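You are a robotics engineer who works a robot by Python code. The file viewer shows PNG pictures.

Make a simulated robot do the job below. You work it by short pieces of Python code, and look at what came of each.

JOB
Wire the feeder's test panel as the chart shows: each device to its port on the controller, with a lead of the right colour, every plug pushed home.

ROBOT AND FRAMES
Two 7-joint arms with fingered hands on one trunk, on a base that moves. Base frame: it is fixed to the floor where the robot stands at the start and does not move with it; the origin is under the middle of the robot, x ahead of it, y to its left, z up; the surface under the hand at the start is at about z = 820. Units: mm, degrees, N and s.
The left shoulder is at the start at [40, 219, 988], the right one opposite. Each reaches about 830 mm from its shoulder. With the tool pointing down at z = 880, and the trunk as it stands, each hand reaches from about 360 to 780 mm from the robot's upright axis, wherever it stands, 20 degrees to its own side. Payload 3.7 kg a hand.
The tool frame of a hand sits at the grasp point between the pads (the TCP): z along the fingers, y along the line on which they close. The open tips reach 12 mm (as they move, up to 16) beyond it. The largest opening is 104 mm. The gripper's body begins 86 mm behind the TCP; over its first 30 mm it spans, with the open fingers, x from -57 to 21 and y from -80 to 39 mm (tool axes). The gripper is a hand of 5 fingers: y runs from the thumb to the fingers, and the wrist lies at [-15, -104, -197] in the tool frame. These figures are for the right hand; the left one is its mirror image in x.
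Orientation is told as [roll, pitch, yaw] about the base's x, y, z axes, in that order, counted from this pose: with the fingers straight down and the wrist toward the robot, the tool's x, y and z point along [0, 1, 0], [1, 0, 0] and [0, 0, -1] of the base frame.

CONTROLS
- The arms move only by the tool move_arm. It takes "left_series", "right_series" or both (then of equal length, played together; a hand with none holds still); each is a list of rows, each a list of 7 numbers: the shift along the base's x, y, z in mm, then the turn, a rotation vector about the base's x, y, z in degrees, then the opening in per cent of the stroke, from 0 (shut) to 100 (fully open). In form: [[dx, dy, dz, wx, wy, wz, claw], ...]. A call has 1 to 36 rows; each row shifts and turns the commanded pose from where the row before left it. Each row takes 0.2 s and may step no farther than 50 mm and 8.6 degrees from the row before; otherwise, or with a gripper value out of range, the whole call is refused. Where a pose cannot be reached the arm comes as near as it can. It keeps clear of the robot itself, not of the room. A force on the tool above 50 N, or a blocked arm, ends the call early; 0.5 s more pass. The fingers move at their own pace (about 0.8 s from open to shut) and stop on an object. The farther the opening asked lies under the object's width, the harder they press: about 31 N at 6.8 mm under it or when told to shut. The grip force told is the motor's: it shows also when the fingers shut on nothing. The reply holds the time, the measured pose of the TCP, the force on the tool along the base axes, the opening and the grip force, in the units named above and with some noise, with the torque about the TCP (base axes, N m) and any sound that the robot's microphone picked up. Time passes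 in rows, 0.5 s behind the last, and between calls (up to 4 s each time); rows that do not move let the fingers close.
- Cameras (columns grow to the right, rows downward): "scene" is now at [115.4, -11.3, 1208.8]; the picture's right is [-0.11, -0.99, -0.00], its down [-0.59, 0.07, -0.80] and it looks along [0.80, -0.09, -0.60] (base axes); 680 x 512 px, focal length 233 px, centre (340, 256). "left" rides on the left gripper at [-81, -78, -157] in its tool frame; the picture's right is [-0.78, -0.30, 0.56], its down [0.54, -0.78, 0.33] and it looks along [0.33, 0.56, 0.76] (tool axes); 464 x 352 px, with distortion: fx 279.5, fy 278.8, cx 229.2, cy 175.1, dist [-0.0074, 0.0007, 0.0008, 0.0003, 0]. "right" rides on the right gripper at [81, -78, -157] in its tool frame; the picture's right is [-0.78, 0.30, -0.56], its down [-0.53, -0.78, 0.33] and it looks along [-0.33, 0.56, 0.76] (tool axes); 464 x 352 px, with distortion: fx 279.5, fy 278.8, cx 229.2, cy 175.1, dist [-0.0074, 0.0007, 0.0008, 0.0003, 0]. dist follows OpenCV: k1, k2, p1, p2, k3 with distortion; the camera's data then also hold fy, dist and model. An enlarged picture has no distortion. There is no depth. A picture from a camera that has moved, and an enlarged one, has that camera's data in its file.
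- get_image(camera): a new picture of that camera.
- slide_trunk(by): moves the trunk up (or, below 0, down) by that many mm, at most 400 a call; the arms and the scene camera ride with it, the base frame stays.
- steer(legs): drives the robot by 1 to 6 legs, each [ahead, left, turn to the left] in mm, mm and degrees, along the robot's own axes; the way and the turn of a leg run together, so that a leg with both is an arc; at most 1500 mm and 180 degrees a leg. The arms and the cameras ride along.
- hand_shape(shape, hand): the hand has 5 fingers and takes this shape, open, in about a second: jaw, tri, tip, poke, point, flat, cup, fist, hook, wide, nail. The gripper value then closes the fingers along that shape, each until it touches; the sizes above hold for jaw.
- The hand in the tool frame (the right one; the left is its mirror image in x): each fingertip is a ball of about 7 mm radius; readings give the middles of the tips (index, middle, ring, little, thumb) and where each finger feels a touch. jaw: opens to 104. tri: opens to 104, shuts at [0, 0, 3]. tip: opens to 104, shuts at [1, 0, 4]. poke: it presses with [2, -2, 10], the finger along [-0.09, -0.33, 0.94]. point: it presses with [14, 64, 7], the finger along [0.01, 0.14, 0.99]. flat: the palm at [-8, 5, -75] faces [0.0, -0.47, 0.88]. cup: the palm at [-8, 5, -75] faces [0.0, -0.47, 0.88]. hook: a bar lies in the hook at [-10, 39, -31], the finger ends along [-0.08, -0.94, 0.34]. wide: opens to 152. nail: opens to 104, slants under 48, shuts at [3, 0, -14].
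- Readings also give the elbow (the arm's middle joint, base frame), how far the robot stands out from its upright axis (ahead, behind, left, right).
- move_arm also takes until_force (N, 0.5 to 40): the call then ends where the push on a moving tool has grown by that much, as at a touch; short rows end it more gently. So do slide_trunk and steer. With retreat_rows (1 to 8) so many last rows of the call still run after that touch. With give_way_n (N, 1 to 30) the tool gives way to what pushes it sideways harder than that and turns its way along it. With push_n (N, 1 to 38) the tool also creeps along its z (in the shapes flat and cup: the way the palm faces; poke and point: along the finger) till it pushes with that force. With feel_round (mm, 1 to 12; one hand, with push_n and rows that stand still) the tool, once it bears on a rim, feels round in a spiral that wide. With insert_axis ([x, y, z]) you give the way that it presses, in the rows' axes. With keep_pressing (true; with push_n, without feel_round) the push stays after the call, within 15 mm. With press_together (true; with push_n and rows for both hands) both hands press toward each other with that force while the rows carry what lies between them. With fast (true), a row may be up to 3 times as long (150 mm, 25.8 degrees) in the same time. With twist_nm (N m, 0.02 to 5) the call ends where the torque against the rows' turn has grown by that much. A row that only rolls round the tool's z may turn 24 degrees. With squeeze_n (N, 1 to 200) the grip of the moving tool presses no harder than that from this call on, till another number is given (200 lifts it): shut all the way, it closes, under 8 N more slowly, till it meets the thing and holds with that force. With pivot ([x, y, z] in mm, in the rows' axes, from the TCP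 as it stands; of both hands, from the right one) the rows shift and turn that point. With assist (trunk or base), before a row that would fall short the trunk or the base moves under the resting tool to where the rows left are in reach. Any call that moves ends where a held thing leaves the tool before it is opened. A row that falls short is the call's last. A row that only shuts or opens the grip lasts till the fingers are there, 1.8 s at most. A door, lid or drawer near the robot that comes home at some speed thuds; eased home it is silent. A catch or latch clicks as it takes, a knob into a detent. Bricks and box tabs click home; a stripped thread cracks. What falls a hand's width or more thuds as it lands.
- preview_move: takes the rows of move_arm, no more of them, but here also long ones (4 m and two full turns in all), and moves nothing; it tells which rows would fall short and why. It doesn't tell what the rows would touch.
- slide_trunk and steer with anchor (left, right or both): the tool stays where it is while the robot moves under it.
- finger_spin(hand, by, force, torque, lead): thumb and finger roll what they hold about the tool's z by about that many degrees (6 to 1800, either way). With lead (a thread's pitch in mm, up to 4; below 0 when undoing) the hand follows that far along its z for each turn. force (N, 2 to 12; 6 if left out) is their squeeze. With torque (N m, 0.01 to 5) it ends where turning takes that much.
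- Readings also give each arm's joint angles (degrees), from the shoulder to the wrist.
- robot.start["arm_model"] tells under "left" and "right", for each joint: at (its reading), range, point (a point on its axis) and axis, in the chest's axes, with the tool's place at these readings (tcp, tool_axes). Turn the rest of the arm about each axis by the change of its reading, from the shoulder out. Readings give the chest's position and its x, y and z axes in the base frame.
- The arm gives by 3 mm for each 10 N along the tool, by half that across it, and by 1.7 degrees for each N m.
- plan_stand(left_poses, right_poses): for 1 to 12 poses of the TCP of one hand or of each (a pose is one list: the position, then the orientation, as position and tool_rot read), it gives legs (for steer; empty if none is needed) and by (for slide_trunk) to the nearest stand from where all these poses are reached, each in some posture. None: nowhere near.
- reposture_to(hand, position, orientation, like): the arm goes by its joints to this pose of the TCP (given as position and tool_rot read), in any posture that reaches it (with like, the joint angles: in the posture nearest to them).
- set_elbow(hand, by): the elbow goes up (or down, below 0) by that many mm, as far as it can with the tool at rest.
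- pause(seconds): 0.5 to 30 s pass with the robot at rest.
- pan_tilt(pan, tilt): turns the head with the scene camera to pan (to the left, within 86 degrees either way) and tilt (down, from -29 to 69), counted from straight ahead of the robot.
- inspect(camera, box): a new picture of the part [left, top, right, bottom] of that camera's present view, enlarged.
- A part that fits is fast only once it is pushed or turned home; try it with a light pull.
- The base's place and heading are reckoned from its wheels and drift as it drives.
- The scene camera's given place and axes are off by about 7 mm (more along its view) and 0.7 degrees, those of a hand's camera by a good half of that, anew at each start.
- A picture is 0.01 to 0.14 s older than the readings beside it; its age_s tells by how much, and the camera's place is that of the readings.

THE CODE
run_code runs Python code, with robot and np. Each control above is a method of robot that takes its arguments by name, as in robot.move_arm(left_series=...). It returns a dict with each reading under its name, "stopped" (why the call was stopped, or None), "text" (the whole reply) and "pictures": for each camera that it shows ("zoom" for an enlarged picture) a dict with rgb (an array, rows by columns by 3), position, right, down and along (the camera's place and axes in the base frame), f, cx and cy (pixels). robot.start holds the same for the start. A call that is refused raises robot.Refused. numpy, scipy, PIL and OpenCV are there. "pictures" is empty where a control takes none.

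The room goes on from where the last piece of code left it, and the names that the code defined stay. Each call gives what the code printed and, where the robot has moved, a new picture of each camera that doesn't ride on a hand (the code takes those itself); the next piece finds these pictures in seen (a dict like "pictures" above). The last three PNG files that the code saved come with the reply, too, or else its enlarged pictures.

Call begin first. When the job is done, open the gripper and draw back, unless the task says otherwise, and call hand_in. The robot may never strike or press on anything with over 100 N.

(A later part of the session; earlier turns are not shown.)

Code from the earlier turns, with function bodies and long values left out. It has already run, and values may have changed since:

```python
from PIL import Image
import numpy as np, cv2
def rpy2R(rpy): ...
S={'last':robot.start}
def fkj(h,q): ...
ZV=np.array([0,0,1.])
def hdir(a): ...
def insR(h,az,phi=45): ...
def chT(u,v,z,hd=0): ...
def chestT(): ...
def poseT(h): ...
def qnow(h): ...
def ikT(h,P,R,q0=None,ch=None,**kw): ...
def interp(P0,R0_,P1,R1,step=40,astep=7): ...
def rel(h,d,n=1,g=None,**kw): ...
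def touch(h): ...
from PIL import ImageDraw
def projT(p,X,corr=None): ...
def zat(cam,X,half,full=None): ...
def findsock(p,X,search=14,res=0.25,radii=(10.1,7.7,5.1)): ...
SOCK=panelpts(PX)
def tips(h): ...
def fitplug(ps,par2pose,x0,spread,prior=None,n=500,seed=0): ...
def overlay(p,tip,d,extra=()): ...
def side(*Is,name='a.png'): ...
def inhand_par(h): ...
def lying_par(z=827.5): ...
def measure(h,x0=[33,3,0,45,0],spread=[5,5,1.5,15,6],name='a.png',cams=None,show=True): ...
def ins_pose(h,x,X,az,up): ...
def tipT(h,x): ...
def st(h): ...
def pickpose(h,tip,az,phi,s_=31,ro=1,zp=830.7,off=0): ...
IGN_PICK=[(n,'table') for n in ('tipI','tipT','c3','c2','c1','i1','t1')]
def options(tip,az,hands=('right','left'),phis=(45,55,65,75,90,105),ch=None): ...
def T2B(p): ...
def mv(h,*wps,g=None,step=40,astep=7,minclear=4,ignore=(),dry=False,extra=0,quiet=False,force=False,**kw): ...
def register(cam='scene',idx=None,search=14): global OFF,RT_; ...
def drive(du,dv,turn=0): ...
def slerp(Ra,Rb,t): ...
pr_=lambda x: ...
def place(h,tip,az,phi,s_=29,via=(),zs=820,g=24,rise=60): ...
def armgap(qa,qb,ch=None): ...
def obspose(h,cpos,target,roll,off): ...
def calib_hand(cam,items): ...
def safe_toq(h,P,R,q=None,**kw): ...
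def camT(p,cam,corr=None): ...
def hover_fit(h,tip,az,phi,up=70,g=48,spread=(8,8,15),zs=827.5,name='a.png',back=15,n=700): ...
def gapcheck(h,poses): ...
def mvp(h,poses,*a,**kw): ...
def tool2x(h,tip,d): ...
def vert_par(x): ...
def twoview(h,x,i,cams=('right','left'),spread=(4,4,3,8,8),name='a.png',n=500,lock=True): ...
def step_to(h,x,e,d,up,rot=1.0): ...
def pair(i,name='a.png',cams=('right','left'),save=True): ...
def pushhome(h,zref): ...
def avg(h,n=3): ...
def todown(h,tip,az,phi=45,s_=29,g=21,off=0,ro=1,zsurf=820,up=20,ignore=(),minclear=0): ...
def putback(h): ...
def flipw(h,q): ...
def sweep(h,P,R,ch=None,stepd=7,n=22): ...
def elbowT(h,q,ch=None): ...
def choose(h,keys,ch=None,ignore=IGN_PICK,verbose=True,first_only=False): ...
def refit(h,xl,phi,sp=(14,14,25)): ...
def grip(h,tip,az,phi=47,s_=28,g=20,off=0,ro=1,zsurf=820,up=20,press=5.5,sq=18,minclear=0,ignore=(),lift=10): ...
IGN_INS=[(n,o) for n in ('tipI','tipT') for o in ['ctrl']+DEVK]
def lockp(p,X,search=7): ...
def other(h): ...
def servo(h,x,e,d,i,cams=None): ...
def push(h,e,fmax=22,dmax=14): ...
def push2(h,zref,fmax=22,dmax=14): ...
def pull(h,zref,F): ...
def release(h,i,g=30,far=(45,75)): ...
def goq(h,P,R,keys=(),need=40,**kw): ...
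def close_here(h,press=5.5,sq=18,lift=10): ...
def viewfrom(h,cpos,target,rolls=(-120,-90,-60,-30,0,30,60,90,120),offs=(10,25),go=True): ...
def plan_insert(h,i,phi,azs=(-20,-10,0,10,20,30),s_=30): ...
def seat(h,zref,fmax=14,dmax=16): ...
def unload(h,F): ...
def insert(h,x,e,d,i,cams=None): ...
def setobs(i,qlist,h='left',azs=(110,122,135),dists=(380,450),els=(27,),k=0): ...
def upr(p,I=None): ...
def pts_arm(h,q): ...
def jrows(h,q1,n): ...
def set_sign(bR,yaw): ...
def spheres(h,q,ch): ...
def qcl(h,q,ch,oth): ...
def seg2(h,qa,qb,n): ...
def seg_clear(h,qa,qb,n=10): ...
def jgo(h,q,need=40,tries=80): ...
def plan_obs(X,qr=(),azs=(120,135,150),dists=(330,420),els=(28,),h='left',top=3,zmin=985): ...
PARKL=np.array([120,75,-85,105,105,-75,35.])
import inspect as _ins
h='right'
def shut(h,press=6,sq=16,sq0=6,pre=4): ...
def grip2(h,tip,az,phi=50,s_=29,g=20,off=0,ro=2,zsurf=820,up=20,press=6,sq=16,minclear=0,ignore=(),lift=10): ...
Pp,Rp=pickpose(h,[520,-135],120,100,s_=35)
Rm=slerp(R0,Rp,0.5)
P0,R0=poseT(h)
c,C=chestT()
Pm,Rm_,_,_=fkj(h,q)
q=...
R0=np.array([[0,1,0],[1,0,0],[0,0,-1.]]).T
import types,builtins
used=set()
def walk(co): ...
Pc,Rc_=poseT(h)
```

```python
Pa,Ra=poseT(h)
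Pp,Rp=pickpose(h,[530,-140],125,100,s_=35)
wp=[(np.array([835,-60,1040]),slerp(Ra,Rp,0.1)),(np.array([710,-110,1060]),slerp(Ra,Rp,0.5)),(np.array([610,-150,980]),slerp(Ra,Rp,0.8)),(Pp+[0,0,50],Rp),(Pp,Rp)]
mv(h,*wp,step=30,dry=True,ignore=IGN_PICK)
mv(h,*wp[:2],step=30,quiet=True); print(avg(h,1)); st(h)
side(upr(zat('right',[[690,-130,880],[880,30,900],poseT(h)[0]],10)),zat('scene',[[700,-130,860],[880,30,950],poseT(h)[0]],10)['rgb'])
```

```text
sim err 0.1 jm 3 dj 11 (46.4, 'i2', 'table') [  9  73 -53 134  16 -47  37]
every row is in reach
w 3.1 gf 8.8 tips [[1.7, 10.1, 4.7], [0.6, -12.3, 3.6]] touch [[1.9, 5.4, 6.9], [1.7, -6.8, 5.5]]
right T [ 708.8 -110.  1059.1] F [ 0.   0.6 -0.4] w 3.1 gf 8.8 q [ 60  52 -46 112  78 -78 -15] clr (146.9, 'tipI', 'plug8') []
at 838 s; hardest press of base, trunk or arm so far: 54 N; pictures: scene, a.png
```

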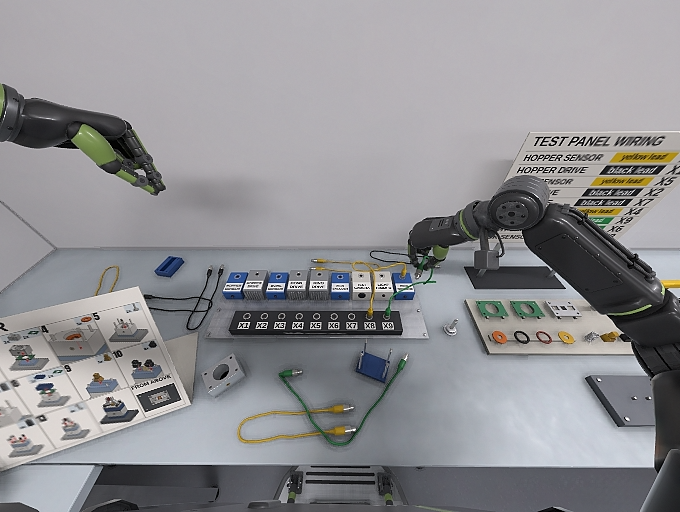

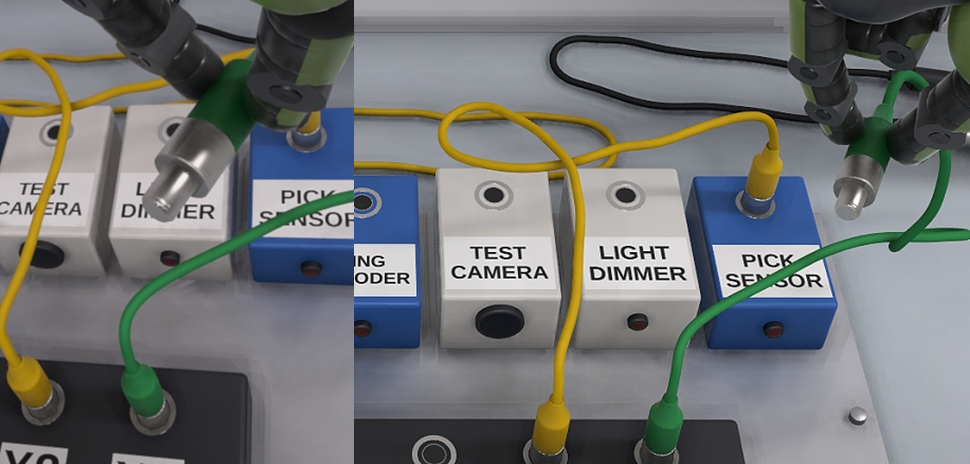

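```python
Pp,Rp=pickpose(h,[537,-142],125,100,s_=35,zp=832)
mv(h,(np.array([630,-160,980]),slerp(Ra,Rp,0.8)),(Pp+[0,0,45],Rp),(Pp+[0,0,18],Rp),step=30,ignore=IGN_PICK)
r=rel(h,[0,0,-20],n=8,until_force=2); print(poseT(h)[0]-Pp, avg(h,1))
side(upr(zat('right',poseT(h)[0],70)),zat('scene',[[500,-250,820],[720,-30,950]],10)['rgb'])
```

```text
sim err 0.0 jm 5 dj 8 (60.9, 'c3', 'spindle') [ 14  74 -54 135  20 -49  36]
right T [ 559.  -170.4  854.4] F [-0.8  1.1 -0.1] w 2.9 gf 6.7 q [ 16  74 -56 136  20 -50  37] clr (25.4, 'tipI', 'table') []
[0.7 1.3 2.4] w 2.9 gf 8.1 tips [[1.2, 8.9, 3.1], [0.6, -12.3, 3.6]] touch [[1.3, 4.4, 5.5], [0.8, -7.7, 5.5]]
at 844 s; hardest press of base, trunk or arm so far: 54 N; pictures: scene, a.png
```

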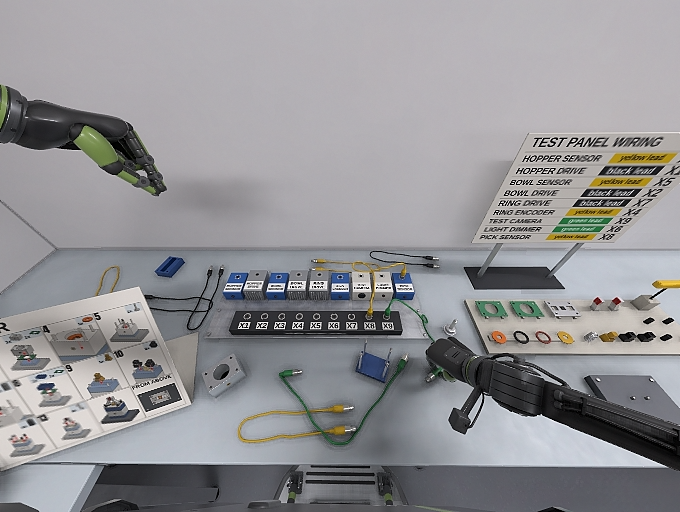

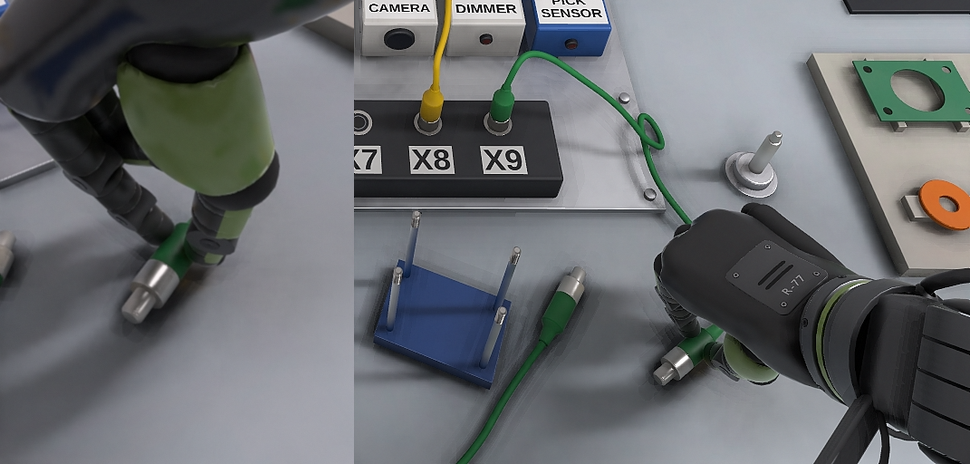

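```python
rel(h,[0,0,0],g=30); rel(h,[10,0,60],n=4)
p1=zat('right',[[530,-130,828],[640,-200,828]],40)
Pa,Ra=poseT(h)
side(upr(p1),zat('scene',[[500,-250,820],[720,-30,950]],10)['rgb'])
```

```text
at 847 s; hardest press of base, trunk or arm so far: 54 N; pictures: scene, a.png
```

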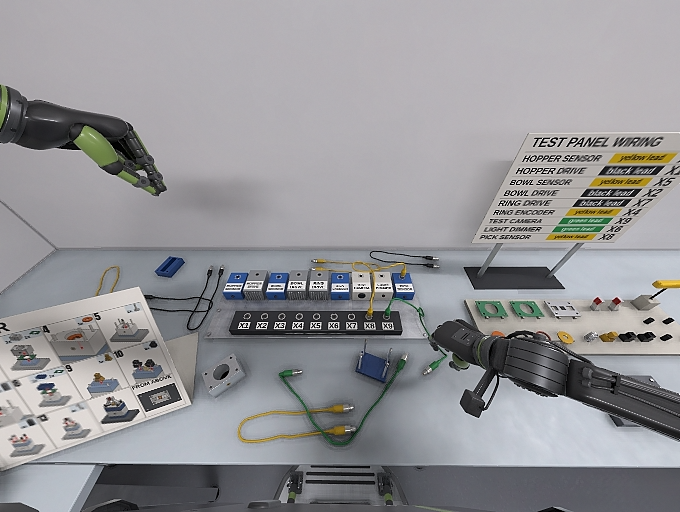

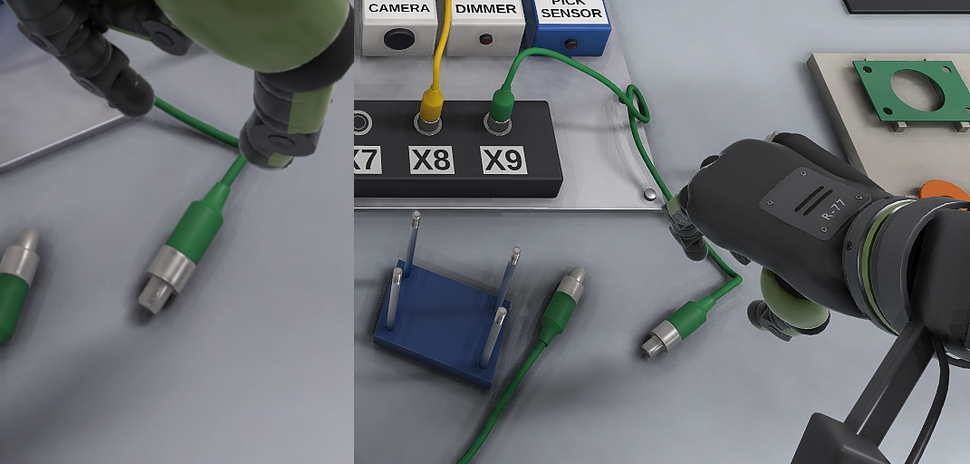

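```python
mv(h,(np.array([600,-200,1000]),None),quiet=True)
def fitlying(cam,tip,az,zs=827.5,spread=(10,10,20),half=42,n=700):
    c=np.array([tip[0],tip[1],zs])-hdir(az)*22; p=zat(cam,c,half)
    xl,sc=fitplug([p],lying_par(zs),[tip[0],tip[1],az],spread,n=n); print('lying',xl,round(sc,2)); return xl,overlay(p,*lying_par(zs)(xl))
xB,o1=fitlying('scene',[600,-104],-35); xA,o2=fitlying('scene',[552,170],-85); xG,o3=fitlying('scene',[535,-140],130)
side(o1,o2,o3)
for nm,xx in (('B',xB),('A',xA)):
    print(nm); options(xx[:2],xx[2],phis=(50,56,75,90,105))
```

```text
lying [ 600.3 -105.1  -35.1] 0.61
lying [552.4 170.3 -82.6] 0.83
lying [ 550.7 -138.   122.9] 0.8
B
right 50 [(13, [80, 2, -132, 101, -100, 102, 67], (-23.7, 'palm2', 'post2'))]
right 56 [(15, [81, 5, -130, 102, -100, 100, 62], (-32.1, 'palm2', 'post2'))]
right 75 [(19, [82, 16, -122, 103, -95, 96, 42], (-20.4, 'palm2', 'post3'))]
right 90 [(21, [81, 22, -117, 99, -89, 94, 24], (-14.2, 'palm2', 'post3'))]
right 105 [(20, [79, 25, -114, 91, -80, 95, 7], (4.2, 'palm2', 'post3'))]
left 50 [(5, [0, -18, -65, 85, -58, -89, 129], (-13.0, 'palm', 'post2'))]
left 56 [(3, [4, -20, -66, 83, -52, -94, 125], (-12.5, 'palm', 'post2'))]
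left 75 []
left 90 []
left 105 []
A
right 50 []
right 56 []
right 75 []
right 90 [(6, [63, -17, -93, 51, 99, -95, -118], (48.0, 'i2', 'table'))]
right 105 [(17, [61, -6, -88, 64, 100, -88, -125], (45.0, 'i2', 'table'))]
left 50 [(16, [-27, 29, -10, 128, 31, -43, 42], (3.6, 'edge', 'alu'))]
left 56 [(13, [-25, 29, -13, 131, 22, -50, 46], (13.2, 'edge', 'alu'))]
left 75 [(9, [-15, 26, -26, 135, 0, -73, 50], (38.9, 'c3', 'alu'))]
left 90 [(11, [16, 39, -63, 133, -3, -94, 75], (48.0, 'i2', 'table'))]
left 105 [(17, [-12, 2, -34, 127, -37, -92, 25], (45.0, 'i2', 'table'))]
at 848 s; hardest press of base, trunk or arm so far: 54 N; pictures: scene
```

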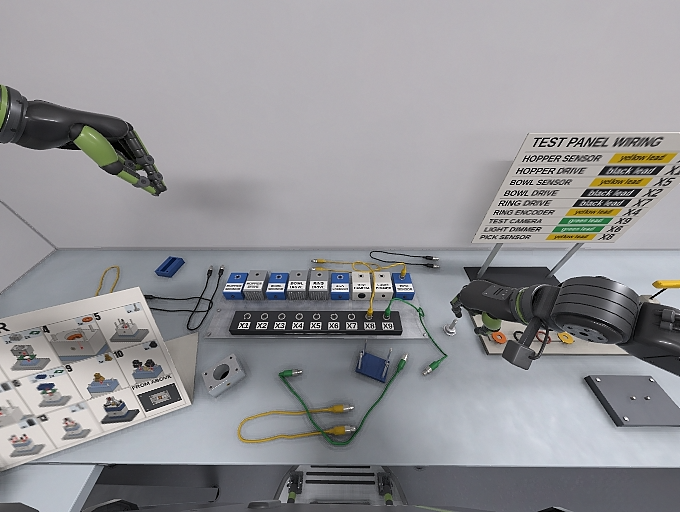

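```python
setobs(15,[qnow('right')],azs=(120,135),dists=(380,450),els=(27,))
box_=[[690,-140,860],[860,60,860],[860,-140,1040],[690,60,1040]]
pl=zat('left',box_,5); ps=zat('scene',box_,5); pr=zat('right',box_,5)
side(upr(pl),ps['rgb'],upr(pr),name='c.png')
```

```text
194 (135, 380, 27, 120, 25) [ 725.4  106.  1040.7] [ 80  50 -95 119  53 -19 -53] ((74.9, 'fore', 'sign'), 236) 999
left T [ 726.   106.9 1040.4] F [-0.1 -0.3 -0.6] w 0.0 gf 16.4 q [ 80  51 -95 120  52 -18 -52] clr (77.4, 'fore', 'sign') []
at 851 s; hardest press of base, trunk or arm so far: 54 N; pictures: scene, c.png
```

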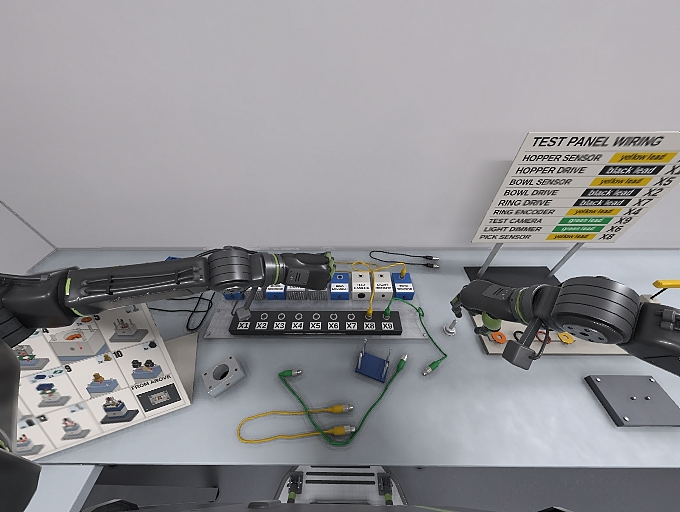

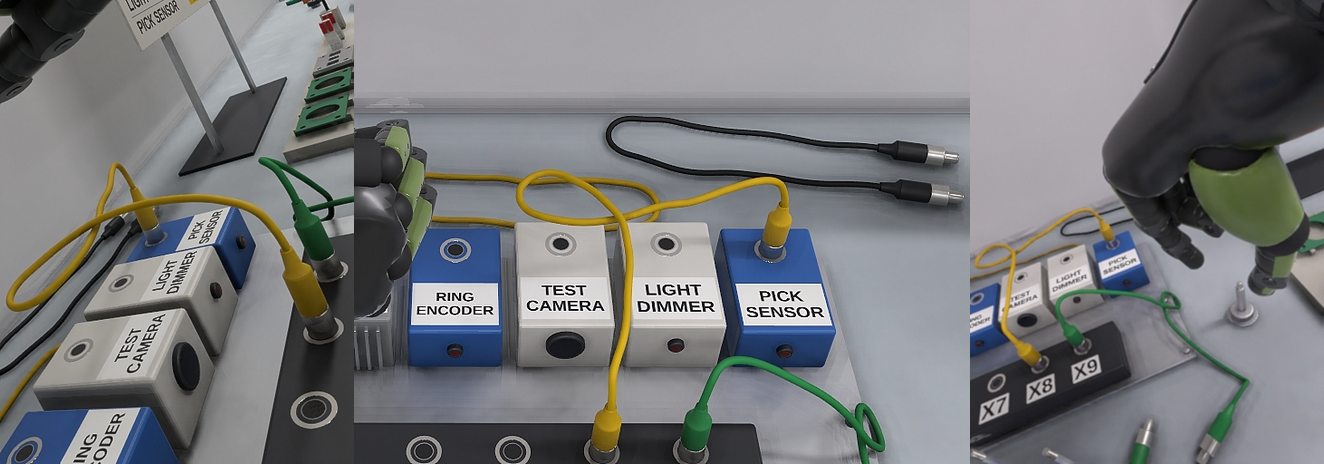

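```python
def cmask(rgb,col):
    f=rgb.astype(np.float32); r,g,b=f[...,0],f[...,1],f[...,2]
    if col=='yellow': return (r-b>50)&(g-b>30)&(r>g+8)
    if col=='green': return (g-r>28)&(g>b+8)&(b>r-3)
    return (f.max(2)<55)
def carve(pics,col,lo,hi,res=3,tol=2.5,name='a.png',need=None):
    U,V,Z=np.meshgrid(*[np.arange(a,b,res) for a,b in zip(lo,hi)],indexing='ij'); X=np.stack([U,V,Z],-1).reshape(-1,3).astype(float); cnt=np.zeros(len(X))
    for p in pics:
        m=cmask(p['rgb'],col); D=cv2.distanceTransform((~m).astype(np.uint8),cv2.DIST_L2,3); uv=projT(p,X); o,_=camT(p,p['cam']); H,W=m.shape
        ok=(uv[:,0]>=0)&(uv[:,0]<W-1)&(uv[:,1]>=0)&(uv[:,1]<H-1); ij=np.clip(np.round(uv).astype(int),0,[W-1,H-1])
        cnt+=ok&(D[ij[:,1],ij[:,0]]*np.linalg.norm(X-o,axis=1)/p['f']<tol)
    Y=X[cnt>=(need or len(pics))]
    sc=3; I=Image.new('RGB',(int((hi[1]-lo[1])*sc),int((hi[0]-lo[0])*sc)),'white'); D=ImageDraw.Draw(I)
    px=lambda X_:((hi[1]-X_[1])*sc,(hi[0]-X_[0])*sc)
    for X_ in SOCK: a,b=px(X_); D.ellipse([a-24,b-24,a+24,b+24],outline='black'); D.text((a-20,b+26),'%d,%d'%tuple(X_[:2]),fill='black')
    for y in Y[np.argsort(Y[:,2])]:
        a,b=px(y); t=np.clip((y[2]-870)/130,0,1); D.rectangle([a-4,b-4,a+4,b+4],fill=(int(255*t),int(200*(1-abs(2*t-1))),int(255*(1-t))))
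    done=[]
    for y in Y[np.random.default_rng(0).permutation(len(Y))]:
        if all(np.linalg.norm(y-d)>22 for d in done): done.append(y); a,b=px(y); D.text((a+8,b-4),'%d'%y[2],fill='black')
    if name: I.save(name)
    return Y
Y=carve([pl,ps,pr],'yellow',[670,-170,860],[930,110,1060],name='d.png'); print(len(Y))
```

```text
3465
at 851 s; hardest press of base, trunk or arm so far: 54 N; pictures: d.png
```

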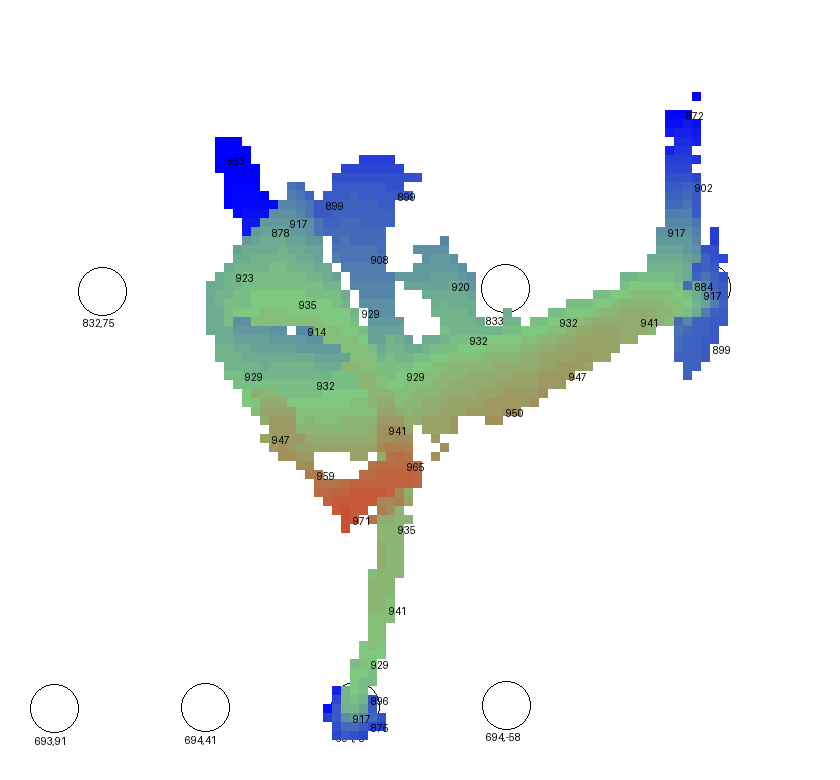

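```python
for hh in ('left','right'):
    for i in (16,5,15):
        print(hh,i); plan_insert(hh,i,52,azs=(-60,-40,-20,0,20,40))
```

```text
left 16
az -40 24 [  74    1 -107   41  -16   38   24] (23.6, 'cam', 'dev4')
az -20 30 [ 59   7 -77  62  82 -24 -92] (30.5, 'i2', 'dev7')
az 0 27 [ 54   4 -75  69  23 -31 -30] (21.2, 'cam', 'post1')
az 20 20 [ 59  -3 -85  66   2 -48   7] (9.8, 'i2', 'plug17')
az 40 8 [ 58 -15 -84  51  -4 -63  19] (-4.7, 'i2', 'plug17')
left 5
az -60 29 [  36   26  -44   79  100  -76 -143] (18.7, 'fore', 'sign')
az -40 23 [  83   36 -124   95   10   18   -7] (30.4, 'fore', 'sign')
az -20 37 [ 53  43 -88 107  46 -16 -52] (30.0, 'i2', 'ctrl')
az 0 31 [ 34  36 -70 113   9 -38 -23] (29.8, 'i2', 'ctrl')
az 20 30 [ 26  25 -66 114 -12 -59  -9] (29.8, 'i2', 'ctrl')
az 40 35 [ 21  12 -62 107 -28 -76  -3] (18.1, 'palm2', 'post1')
left 15
az -40 35 [  76   12 -109   51  -14   38   20] (23.7, 'cam', 'dev3')
az -20 40 [ 55  17 -71  70  84 -28 -98] (30.5, 'i2', 'dev6')
az 0 38 [ 53  15 -74  78  27 -30 -33] (30.5, 'i2', 'dev7')
az 20 30 [ 47   7 -68  78   0 -49 -10] (2.6, 'cam', 'post1')
az 40 21 [ 57  -2 -83  68  -4 -66  18] (27.4, 'cam', 'plug8')
right 16
az -60 38 [ 47  17 -67  85 -10 -77  16] (30.5, 'i2', 'dev6')
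az -40 50 [ 43  27 -64  93  -4 -59   2] (10.6, 'cam', 'post1')
az -20 49 [ 42  36 -62  95  14 -38 -19] (30.5, 'i2', 'dev6')
az 0 56 [ 53  43 -75  88  61 -18 -62] (23.8, 't1', 'plug17')
az 20 48 [  42   35  -47   75  100  -46 -124] (6.5, 't2', 'plug17')
az 40 43 [ 50  27 -44  53 -71  72  31] (-7.0, 't2', 'plug17')
right 5
az -60 16 [ 23  -7 -62  89 -41 -91   8] (29.6, 'fore', 'post2')
az -40 28 [ 22   5 -64 102 -31 -77  -2] (24.2, 'fore', 'post2')
az -20 35 [ 42  22 -84 109 -12 -66   8] (25.3, 'neck', 'post0')
az 0 33 [ 36  30 -73 111   5 -43 -20] (6.7, 'cam', 'post2')
az 20 39 [ 48  36 -82 105  41 -22 -51] (-14.6, 'cam', 'post3')
az 40 50 [  45   34  -70   94   98  -36 -118] (17.2, 't3', 'plug7')
right 15
az -60 30 [ 50   7 -72  76 -11 -80  19] (34.3, 't2', 'dev6')
az -40 41 [ 46  18 -69  88  -7 -63   6] (28.0, 'cam', 'post1')
az -20 50 [ 44  27 -66  92   8 -43 -14] (5.7, 'cam', 'post1')
az 0 56 [ 51  34 -72  88  44 -24 -47] (17.5, 'cam', 'plug8')
az 20 54 [  48   31  -59   76   97  -37 -115] (30.5, 'i2', 'dev6')
az 40 29 [  48   21  -42   56  101  -68 -143] (30.5, 'i2', 'dev6')
at 851 s; hardest press of base, trunk or arm so far: 54 N; pictures: none, as the robot has not moved
```

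```python
h='left'; i=5; phi=55; azI=-15
P,R=pickpose(h,xA[:2],xA[2],phi,s_=29); RI=insR(h,azI,phi); PI=SOCK[i]+ZV*18
keys=[(P+[0,0,110],R),(P,R),(P+[0,0,110],R),(PI+[-40,10,110],RI),(PI,RI)]
q=choose(h,keys)
qi=ikT(h,PI,RI,np.array([50,40,-85,108,35,-20,-45.]))[0]; qp=ikT(h,P,R,q)[0]
ob=plan_obs(SOCK[i],[q,qi,qp],azs=(-95,-110,-125),dists=(360,430),els=(27,),h='right',top=3)
```

```text
Traceback (most recent call last):
  File "code139", line 59, in plan_obs
    gap=min([armgap(*((q,k) if h=='left' else (k,q)))[0] for k in qr] or [200])
             ~~~~~~^^^^^^^^^^^^^^^^^^^^^^^^^^^^^^^^^^
  File "code66", line 4, in armgap
    ch=ch or chestT(); A,ra,na=spheres('left',qa,ch); B,rb,nb=spheres('right',qb,ch)
                               ~~~~~~~^^^^^^^^^^^^^^
  File "code139", line 8, in spheres
    c,C=ch; P,R,pts,_=fkj(h,q); P=c+C@P; R=C@R; pts=c+pts@C.T; m=[1,1,1] if h=='right' else [-1,1,1]
                      ~~~^^^^^
  File "code12", line 12, in fkj
    m=MOD[h]; Rr=np.eye(3); t=np.zeros(3); pts=np.zeros((7,3)); axs=np.zeros((7,3)); dq=np.radians(np.array(q)-m['at'])
                                                                                                   ~~~~~~~~~~~^~~~~~~~
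TypeError: unsupported operand type(s) for -: 'NoneType' and 'float'
at 851 s; hardest press of base, trunk or arm so far: 54 N; pictures: none, as the robot has not moved
```

```python
for cu,cv,cz in ((234,71,1229),(180,71,1229),(140,60,1229),(180,20,1229),(160,40,1180)):
    print(cu,cv,cz); ch=chT(cu,cv,cz); a=choose(h,keys[:3],ch); print(' full'); b=choose(h,keys,ch)
```

```text
234 71 1229
 full
180 71 1229
choose 77 [  7  55 -31 139  29 -60  79] -> [  7  55 -31 139  29 -60  79] jm,j6,cl,dj (5, 43, 90, 9)
choose 77 [ 17  62 -43 139  27 -56  89] -> [ 17  62 -44 139  27 -56  89] jm,j6,cl,dj (5, 41, 90, 9)
 full
choose 74 [  93   64 -129  139    8  -45  133] -> [  89   28 -136   99  -55  -23   78] jm,j6,cl,dj (3, 23, 87, 13)
choose 72 [ 103   59 -142  139    2  -44  144] -> [  91   25 -139   99  -56  -26   82] jm,j6,cl,dj (1, 26, 90, 13)
140 60 1229
choose 85 [ 12  53 -30 132  36 -59  74] -> [ 12  52 -30 132  36 -59  74] jm,j6,cl,dj (12, 43, 90, 8)
choose 85 [ 22  60 -43 132  34 -54  83] -> [ 22  60 -43 132  34 -53  83] jm,j6,cl,dj (12, 39, 90, 8)
 full
choose 76 [  3  37 -14 132  36 -70  57] -> [ 52  36 -79  90  72 -16 -80] jm,j6,cl,dj (12, 16, 78, 16)
choose 74 [  1  24  -6 132  34 -78  45] -> [ 42  34 -64  90  71 -25 -89] jm,j6,cl,dj (12, 25, 80, 15)
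180 20 1229
choose 80 [-11  43  -2 137  43 -65  54] -> [-11  42  -2 137  43 -65  53] jm,j6,cl,dj (7, 47, 90, 9)
choose 79 [ -9  55 -10 137  41 -56  65] -> [ -9  55 -10 137  41 -56  65] jm,j6,cl,dj (7, 40, 90, 8)
 full
choose 76 [-11  43  -2 137  43 -65  54] -> [ 42  45 -69 100  70 -19 -84] jm,j6,cl,dj (7, 19, 78, 16)
choose 74 [-10  29   4 137  43 -74  43] -> [ 32  41 -55 100  70 -27 -92] jm,j6,cl,dj (7, 27, 82, 15)
160 40 1180
choose 78 [ 15  63 -26 139  44 -60  79] -> [ 15  63 -26 139  44 -60  79] jm,j6,cl,dj (5, 45, 90, 9)
choose 77 [ 25  70 -40 139  42 -54  86] -> [ 26  70 -40 139  42 -54  86] jm,j6,cl,dj (5, 41, 90, 10)
 full
choose 69 [ 15  63 -26 139  44 -60  79] -> [ 58  44 -82 101  64 -18 -67] jm,j6,cl,dj (5, 18, 63, 17)
choose 68 [ 25  70 -40 139  42 -54  86] -> [ 65  44 -92 101  58 -13 -56] jm,j6,cl,dj (5, 13, 66, 17)
at 851 s; hardest press of base, trunk or arm so far: 54 N; pictures: none, as the robot has not moved
```

```python
jgo('left',PARKL)
drive(-100,-10); register()
q=choose(h,keys)
```

```text
left T [ 679.2  365.7 1267.4] F [ 0.  -0.3  0.1] w 0.0 gf 16.1 q [113  75 -77 105 104 -77  36] clr (198.4, 'tipT', 'sign') []
clear [(197.5, 'tipT', 'sign'), (127.4, 'tipI', 'spindle')]
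None [] chest [ 132.    62.7 1235.2]
register n 15 shift [ 0.5 -0.5] rot -0.06 res 0.21
choose 78 [  4  35 -15 130  36 -70  56] -> [ 53  35 -81  88  76 -15 -84] jm,j6,cl,dj (14, 15, 82, 16)
choose 77 [  2  23  -6 130  34 -78  44] -> [ 42  32 -64  88  74 -25 -93] jm,j6,cl,dj (14, 25, 84, 15)
at 856 s; hardest press of base, trunk or arm so far: 54 N; pictures: scene, 1585_zoom.png, 1586_zoom.png, 1587_zoom.png
```

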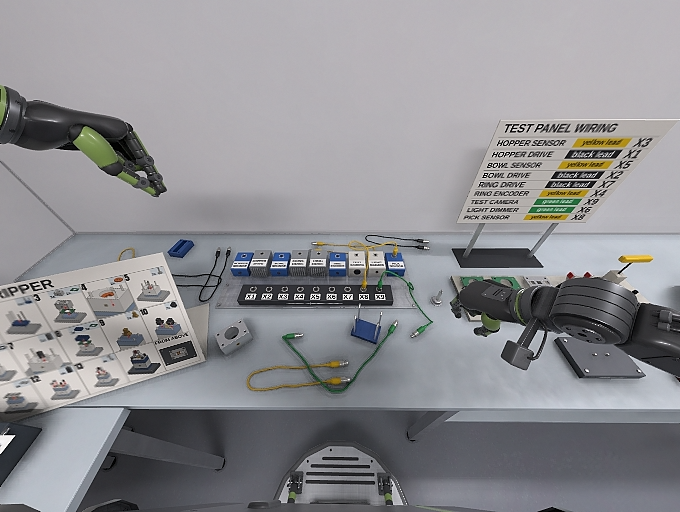

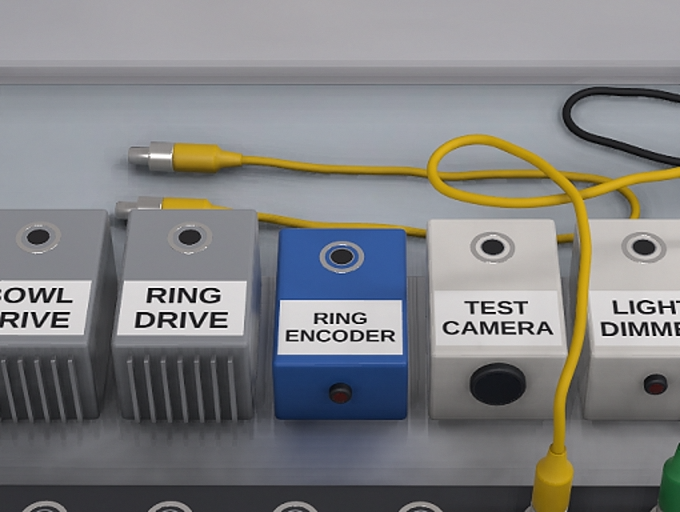

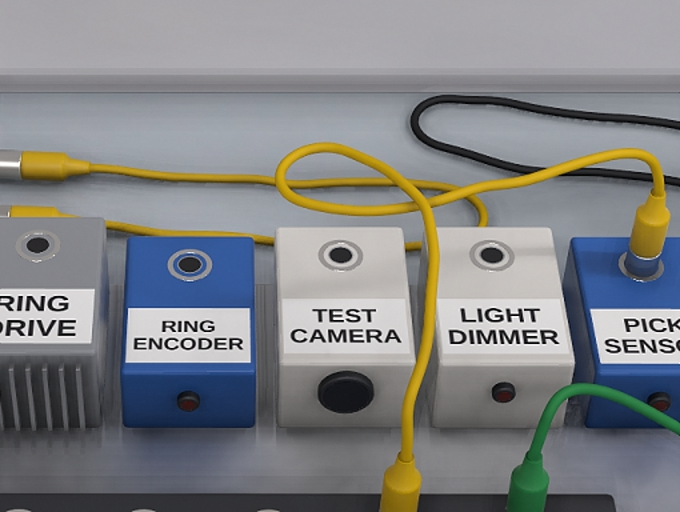

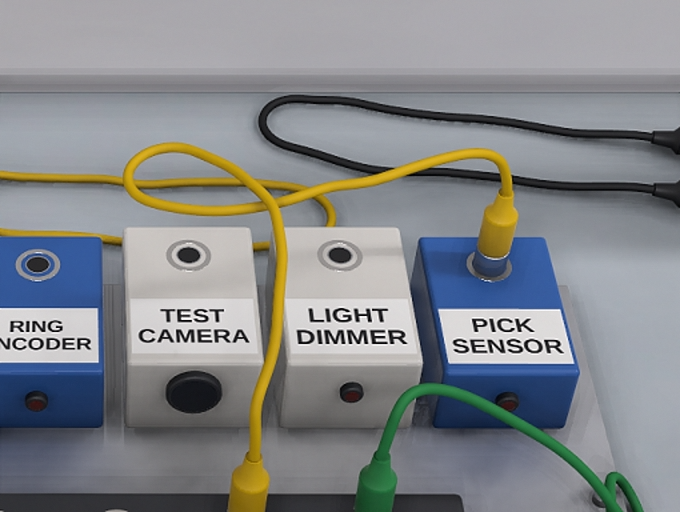

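```python
def pathq(h,q,keys):
    out=[np.array(q)]
    for a,b in zip(keys[:-1],keys[1:]):
        for P,R in interp(np.array(a[0],float),a[1],np.array(b[0],float),b[1],60,14): q,e=ikT(h,P,R,q,margin=1,iters=20)
        out.append(q)
    return out
azI=-3; RI=insR(h,azI,phi)
keys=[(P+[0,0,110],R),(P,R),(P+[0,0,110],R),(PI+[-40,10,110],RI),(PI,RI)]
q=choose(h,keys); qs=pathq(h,q,keys)
setobs(i,qs,h='right',azs=(-95,-110,-125),dists=(360,430))
jgo(h,q)
xl,sc,ov=hover_fit(h,xA[:2],xA[2],phi,name=None)
side(ov,upr(zat('right',SOCK[i],50)),name='e.png')
```

```text
choose 86 [  72   66 -101  130   23  -41  112] -> [  77   30 -118   93  -24  -22   44] jm,j6,cl,dj (14, 22, 90, 12)
choose 85 [ 13  51 -30 130  36 -59  72] -> [ 50  34 -80  93  22 -21 -28] jm,j6,cl,dj (14, 21, 90, 12)
199 (-125, 430, 27, 0, 25) [ 618.1 -153.9  940.7] [  4  46 -11 100 104 -36 -32] ((82.1, 'c3', 'spindle'), 193) 999
right T [ 618.5 -153.4  942.7] F [-0.1  0.1 -0.4] w 32.6 gf 0.1 q [  3  46  -9 101 103 -36 -31] clr (86.0, 'c3', 'spindle') []
left T [548.2 201.7 944.2] F [0.6 1.  0. ] w 0.0 gf 15.4 q [ 70  67 -99 130  23 -41 111] clr (99.2, 'c3', 'alu') []
lying [554.  171.8 -82.6] 0.63
at 863 s; hardest press of base, trunk or arm so far: 54 N; pictures: scene, e.png
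```

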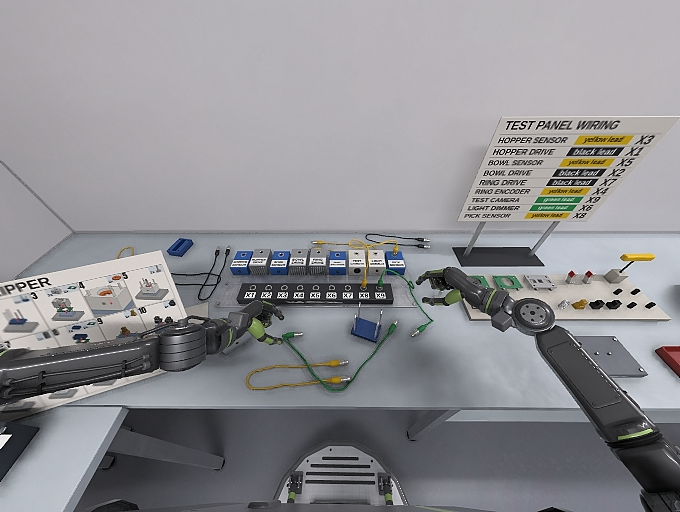

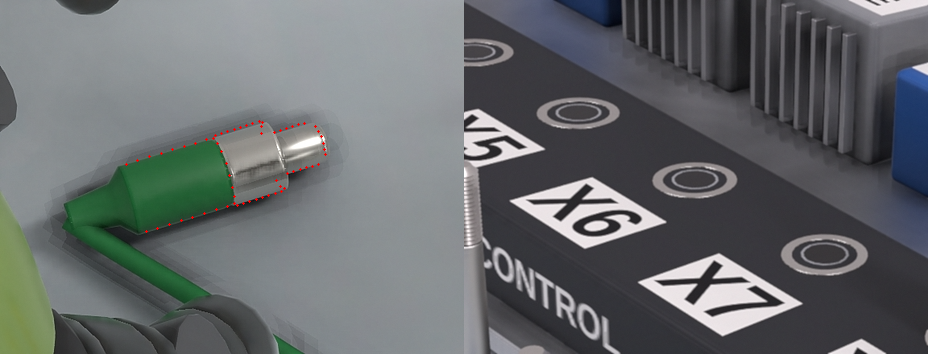

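```python
w=grip2(h,xl[:2],xl[2],phi=phi,s_=28,g=19,ro=2,press=7,sq=17)
x,ov=measure(h,x0=[31,3,0,phi,0],name='a.png')
```

```text
down err [ 1.2 -2.3  0.6] [[4.7, 17.1, 11.3], None, None, None, None] True F [-0.1 -0.  -0.2]
  shut w 10.3 9.9 F [0.9 0.4 7.8] z 832.9 [[0.7, 7.8, 5.2], None, None, None, [0.1, -8.9, 3.2]]
  lifted w 9.2 gf 7.7 tips [[-1.4, 12.6, 4.3], [-0.4, -12.6, 2.3]] touch [[-1.2, 6.7, 4.2], [0.3, -7.8, 2.9]]
inhand [29.8  0.3  0.5 56.8 -1.5] 0.4 w 9.2 gf 7.7
at 873 s; hardest press of base, trunk or arm so far: 54 N; pictures: scene, a.png
```

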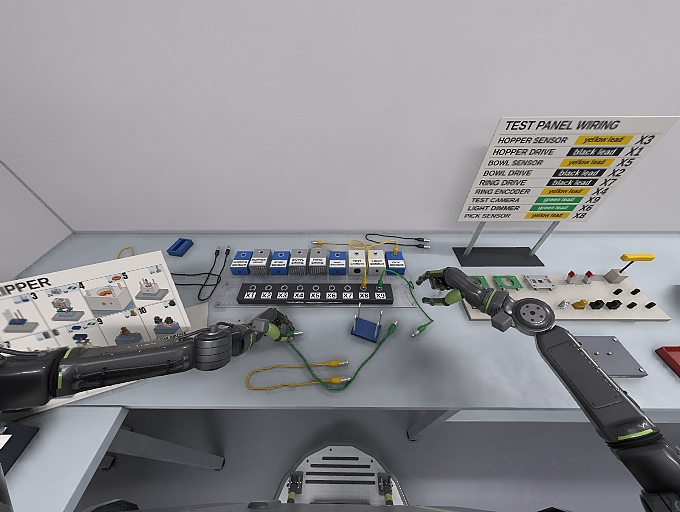

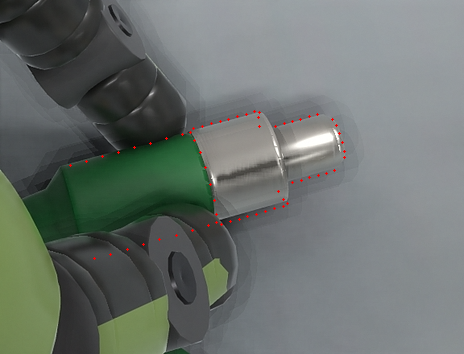

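```python
Pa,Ra=poseT(h); Pi,Ri=ins_pose(h,x,SOCK[i],azI,25)
mv(h,(Pa+[-15,-25,130],Ra),(Pi+[-45,10,90],Ri),(Pi,Ri),step=30,extra=2,ignore=IGN_INS)
x,ov=measure(h,x0=list(x),spread=[3,3,1.5,12,6],name=None)
SHIFT={}; x,e,d,o=twoview(h,x,i,cams=(h,other(h)))
```

```text
sim err 0.2 jm 8 dj 5 (33.8, 'tipI', 'table') [  80   34 -115   99  -18  -23   38]
left T [692.3  91.7 910.8] F [-1.   0.4  0.1] w 8.4 gf 7.5 q [  80   34 -115   99  -18  -23   37] clr (45.9, 'tipT', 'ctrl') []
inhand [29.1  7.8  1.4 65.3 -2.8] 0.39 w 8.4 gf 7.5
[('left', 0.67, [-0.3, 0.5, -1.2]), ('right', 0.69, [0.1, -0.1, -0.0])] 
  tip-sock [ 4.1 -1.1 23.5] tilt [-2.1  5.7] sc 0.27 x [30.2  7.3  4.2 59.1 -6.9]
at 879 s; hardest press of base, trunk or arm so far: 54 N; pictures: scene, a.png
```

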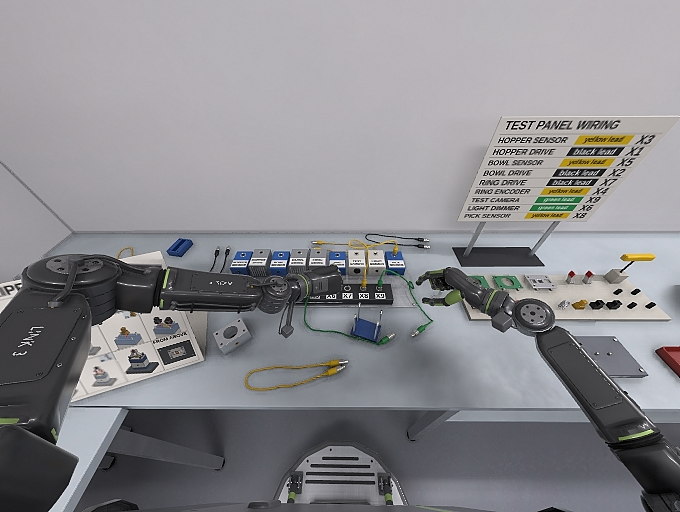

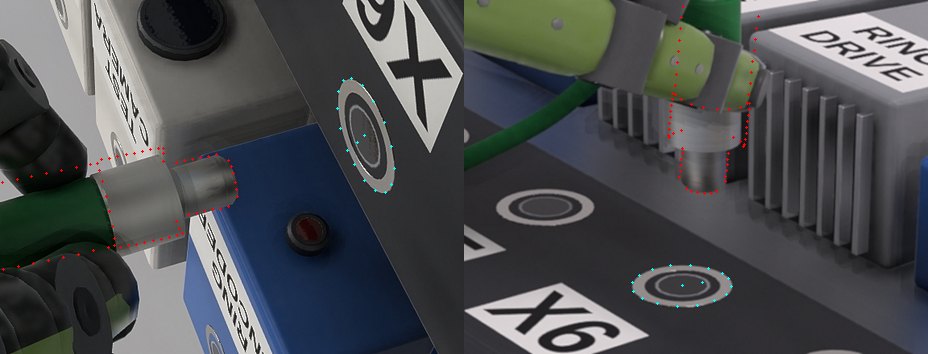

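```python
snap,x,zref=insert(h,x,e,d,i); print(snap)
```

```text
[('left', 0.61, [-0.6, 0.0, -1.6]), ('right', 0.64, [-0.2, 0.3, 0.2])] 
  tip-sock [ 5.  -2.4  5.5] tilt [-4.9 -0.9] sc 0.28 x [27.9 13.6  4.1 64.2 -5.5]
[('left', 0.49, [-0.1, 1.0, -1.2]), ('right', 0.52, [-0.2, 0.4, 0.4])] 
  tip-sock [-1.5  0.8  2.8] tilt [ 1.  -1.4] sc 0.19 x [27.1 10.7  3.6 61.2 -4.6]
[('left', 0.59, [-0.4, 0.7, -2.1]), ('right', 0.53, [0.0, 0.1, 0.2])] 
  tip-sock [-2.3  1.4  2.8] tilt [-6.8  2.3] sc 0.24 x [26.9 11.7  4.  68.6 -7.2]
[('left', 0.11, [-0.4, 0.7, -2.1]), ('right', 0.53, [-0.2, 0.3, 0.3])] 
  tip-sock [-1.5  1.3  0.3] tilt [-4.8  1.3] sc 0.25 x [28.8 10.5  2.5 70.6 -7.5]
NOT ALIGNED
False
at 882 s; hardest press of base, trunk or arm so far: 54 N; pictures: scene, a.png
```

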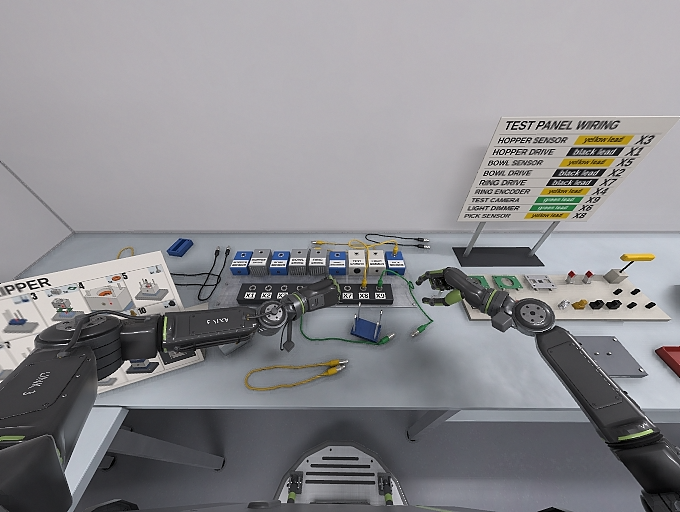

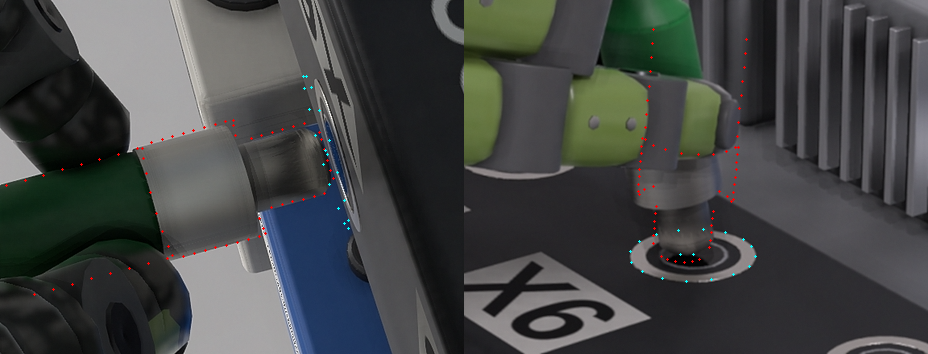

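```python
rel(h,[0,0,15],n=2); st(h); print(avg(h,1))
```

```text
left T [683.7  95.9 901.8] F [-1.1 -0.2 -0.1] w 9.0 gf 7.3 q [ 60  39 -98  99 -42 -22  40] clr (35.7, 'cam', 'table') []
w 9.0 gf 7.8 tips [[-2.1, 11.1, 3.8], [0.6, -12.1, 3.2]] touch [[-0.8, 7.5, 4.0], [-0.4, -7.3, 2.5]]
at 884 s; hardest press of base, trunk or arm so far: 54 N; pictures: scene
```

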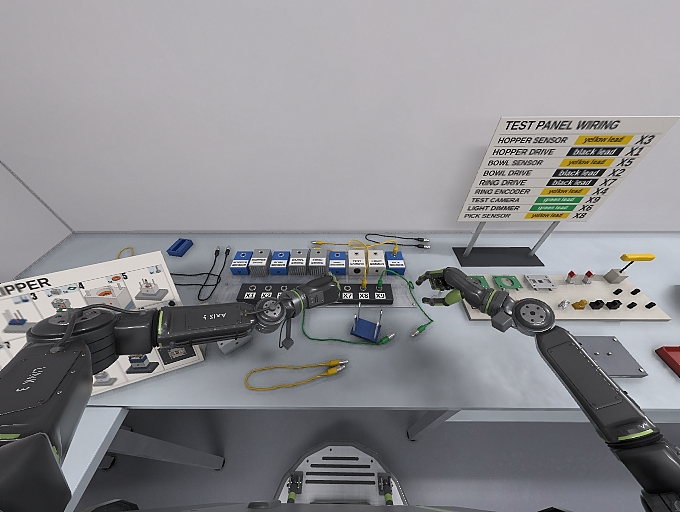

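```python
import linecache
found=[]
for k,v in linecache.cache.items():
    if str(k).startswith('code') or 'code' in str(k)[:6]:
        try: L=v[2]
        except Exception: continue
        for j,l in enumerate(L):
            if l.startswith('def cmask'): 
                blk=[l]
                for l2 in L[j+1:]:
                    if l2.startswith((' ','\t')): blk.append(l2)
                    else: break
                found.append((k,''.join(x if x.endswith('\n') else x+'\n' for x in blk)))
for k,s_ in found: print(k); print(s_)
```

```text
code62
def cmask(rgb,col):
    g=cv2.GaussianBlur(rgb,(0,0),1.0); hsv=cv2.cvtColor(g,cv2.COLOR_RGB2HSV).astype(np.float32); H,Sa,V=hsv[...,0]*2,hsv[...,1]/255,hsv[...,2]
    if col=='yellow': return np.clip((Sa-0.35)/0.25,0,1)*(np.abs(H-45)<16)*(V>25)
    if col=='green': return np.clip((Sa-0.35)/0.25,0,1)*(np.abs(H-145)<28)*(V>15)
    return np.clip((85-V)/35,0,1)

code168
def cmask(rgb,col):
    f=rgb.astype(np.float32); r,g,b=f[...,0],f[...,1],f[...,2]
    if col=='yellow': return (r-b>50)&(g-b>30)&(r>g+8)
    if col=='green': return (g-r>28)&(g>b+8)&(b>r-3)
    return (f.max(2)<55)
at 884 s; hardest press of base, trunk or arm so far: 54 N; pictures: none, as the robot has not moved
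```

```python
def cmask(rgb,col):
    g=cv2.GaussianBlur(rgb,(0,0),1.0); hsv=cv2.cvtColor(g,cv2.COLOR_RGB2HSV).astype(np.float32); H,Sa,V=hsv[...,0]*2,hsv[...,1]/255,hsv[...,2]
    if col=='yellow': return np.clip((Sa-0.35)/0.25,0,1)*(np.abs(H-45)<16)*(V>25)
    if col=='green': return np.clip((Sa-0.35)/0.25,0,1)*(np.abs(H-145)<28)*(V>15)
    return np.clip((85-V)/35,0,1)
exec(_ins.getsource(carve).replace("m=cmask(p['rgb'],col)","m=cmask(p['rgb'],col)>0.5"))
def pinchc(h):
    ti,tt=tips(h); c=(ti+tt)/2; t=touch(h)
    if t and t[0] is not None and t[4] is not None: c=0.5*c+0.5*(np.array(t[0])+np.array(t[4]))/2
    return c
def twoview(h,x,i,cams=('right','left'),spread=(4,4,3,8,8),name='a.png',n=500,lock=True,wp=0.004):
    X=SOCK[i]; t0,d0=tipT(h,x); ps=[]; info=[]
    for c in cams:
        p=zat(c,[X,t0-d0*32],15)
        p['shift']=SHIFT.get((c,i),np.zeros(3)).copy()
        if lock:
            Y,pk,_=findsock(p,X,search=9 if (c,i) not in SHIFT else 6)
            if pk>0.25:
                o,_=camT(p,c); v=(Y-o)/np.linalg.norm(Y-o); dl=X-Y; p['shift']=p['shift']+dl-v*(dl@v); SHIFT[(c,i)]=p['shift'].copy()
            info.append((c,round(pk,2),np.round(p['shift'],1).tolist()))
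        ps.append(p)
    sh=SHIFT.get((h,i),np.zeros(3)); x0=np.r_[t0+sh,np.degrees(np.arctan2(d0[:2],-d0[2]))]
    P,R=poseT(h); C=P+R@pinchc(h)+sh
    def pr(y):
        t,d=vert_par(y); v=C-t; v=v-d*(v@d)
        return wp*(v@v)+0.0008*np.sum((y[:3]-x0[:3])**2)+0.00005*np.sum((y[3:]-x0[3:])**2)
    y,sc=fitplug(ps,vert_par,x0,spread,n=n,prior=pr)
    t,d=vert_par(y); ring=[X+[10*np.cos(a),10*np.sin(a),0] for a in np.arange(0,6.28,.4)]+[X,[t[0],t[1],X[2]]]
    ov=[overlay(p,t,d,extra=ring+[C]) for p in ps]
    if name: side(*ov,name=name)
    xn=tool2x(h,t-sh,d); print(info,'\n  tip-sock',t-X,'tilt',y[3:],'sc %.2f'%(sc/len(ps)),'x',xn)
    return xn,t-X,d,ov
def measure(h,x0=[33,3,0,45,0],spread=[5,5,1.5,15,6],name='a.png',cams=None,show=True):
    f,loc=inhand_par(h); c=f(x0)[0]-f(x0)[1]*18
    ps=[zat(cam,c,28 if cam!='scene' else 35) for cam in (cams or [h])]; C=pinchc(h)
    def prior(x):
        t,d=loc(x); v=C-t; v=v-d*(v@d)
        return 0.008*v[1]**2+0.003*(v@v)+0.0003*x[4]**2
    x,sc=fitplug(ps,f,x0,spread,prior=prior,n=700); print('inhand',x,round(sc,2),'w',S['last'][h+'_grip_width'],'gf',S['last'][h+'_gripper_force'])
    ov=[overlay(p,*f(x)) for p in ps]
    if name: side(*ov,name=name)
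    return x,ov
x,ov=measure(h,x0=[29,3,0,52,0],name='b.png')
Pi,Ri=ins_pose(h,x,SOCK[i],azI,18); mv(h,(Pi,Ri),step=10,astep=4,extra=2,ignore=IGN_INS)
SHIFT={}; x,e,d,o=twoview(h,x,i,cams=(h,other(h)))
```

```text
inhand [28.4  3.8 -0.1 64.2 -3.5] 0.41 w 9.0 gf 7.8
sim err 0.0 jm 44 dj 9 (42.2, 't1', 'ctrl') [  66   37 -103   98  -33  -24   36]
left T [689.8  91.1 903.5] F [ 0.2 -0.6  0.5] w 7.3 gf 7.8 q [  66   37 -103   99  -33  -24   36] clr (38.2, 'tipT', 'ctrl') []
[('left', 0.62, [-0.8, -0.9, -1.6]), ('right', 0.66, [0.2, -0.2, -0.1])] 
  tip-sock [-3.4  2.  17.7] tilt [1.4 6.6] sc 0.22 x [ 28.6   0.8  -0.4  63.5 -10.2]
at 884 s; hardest press of base, trunk or arm so far: 54 N; pictures: scene, b.png, a.png
```

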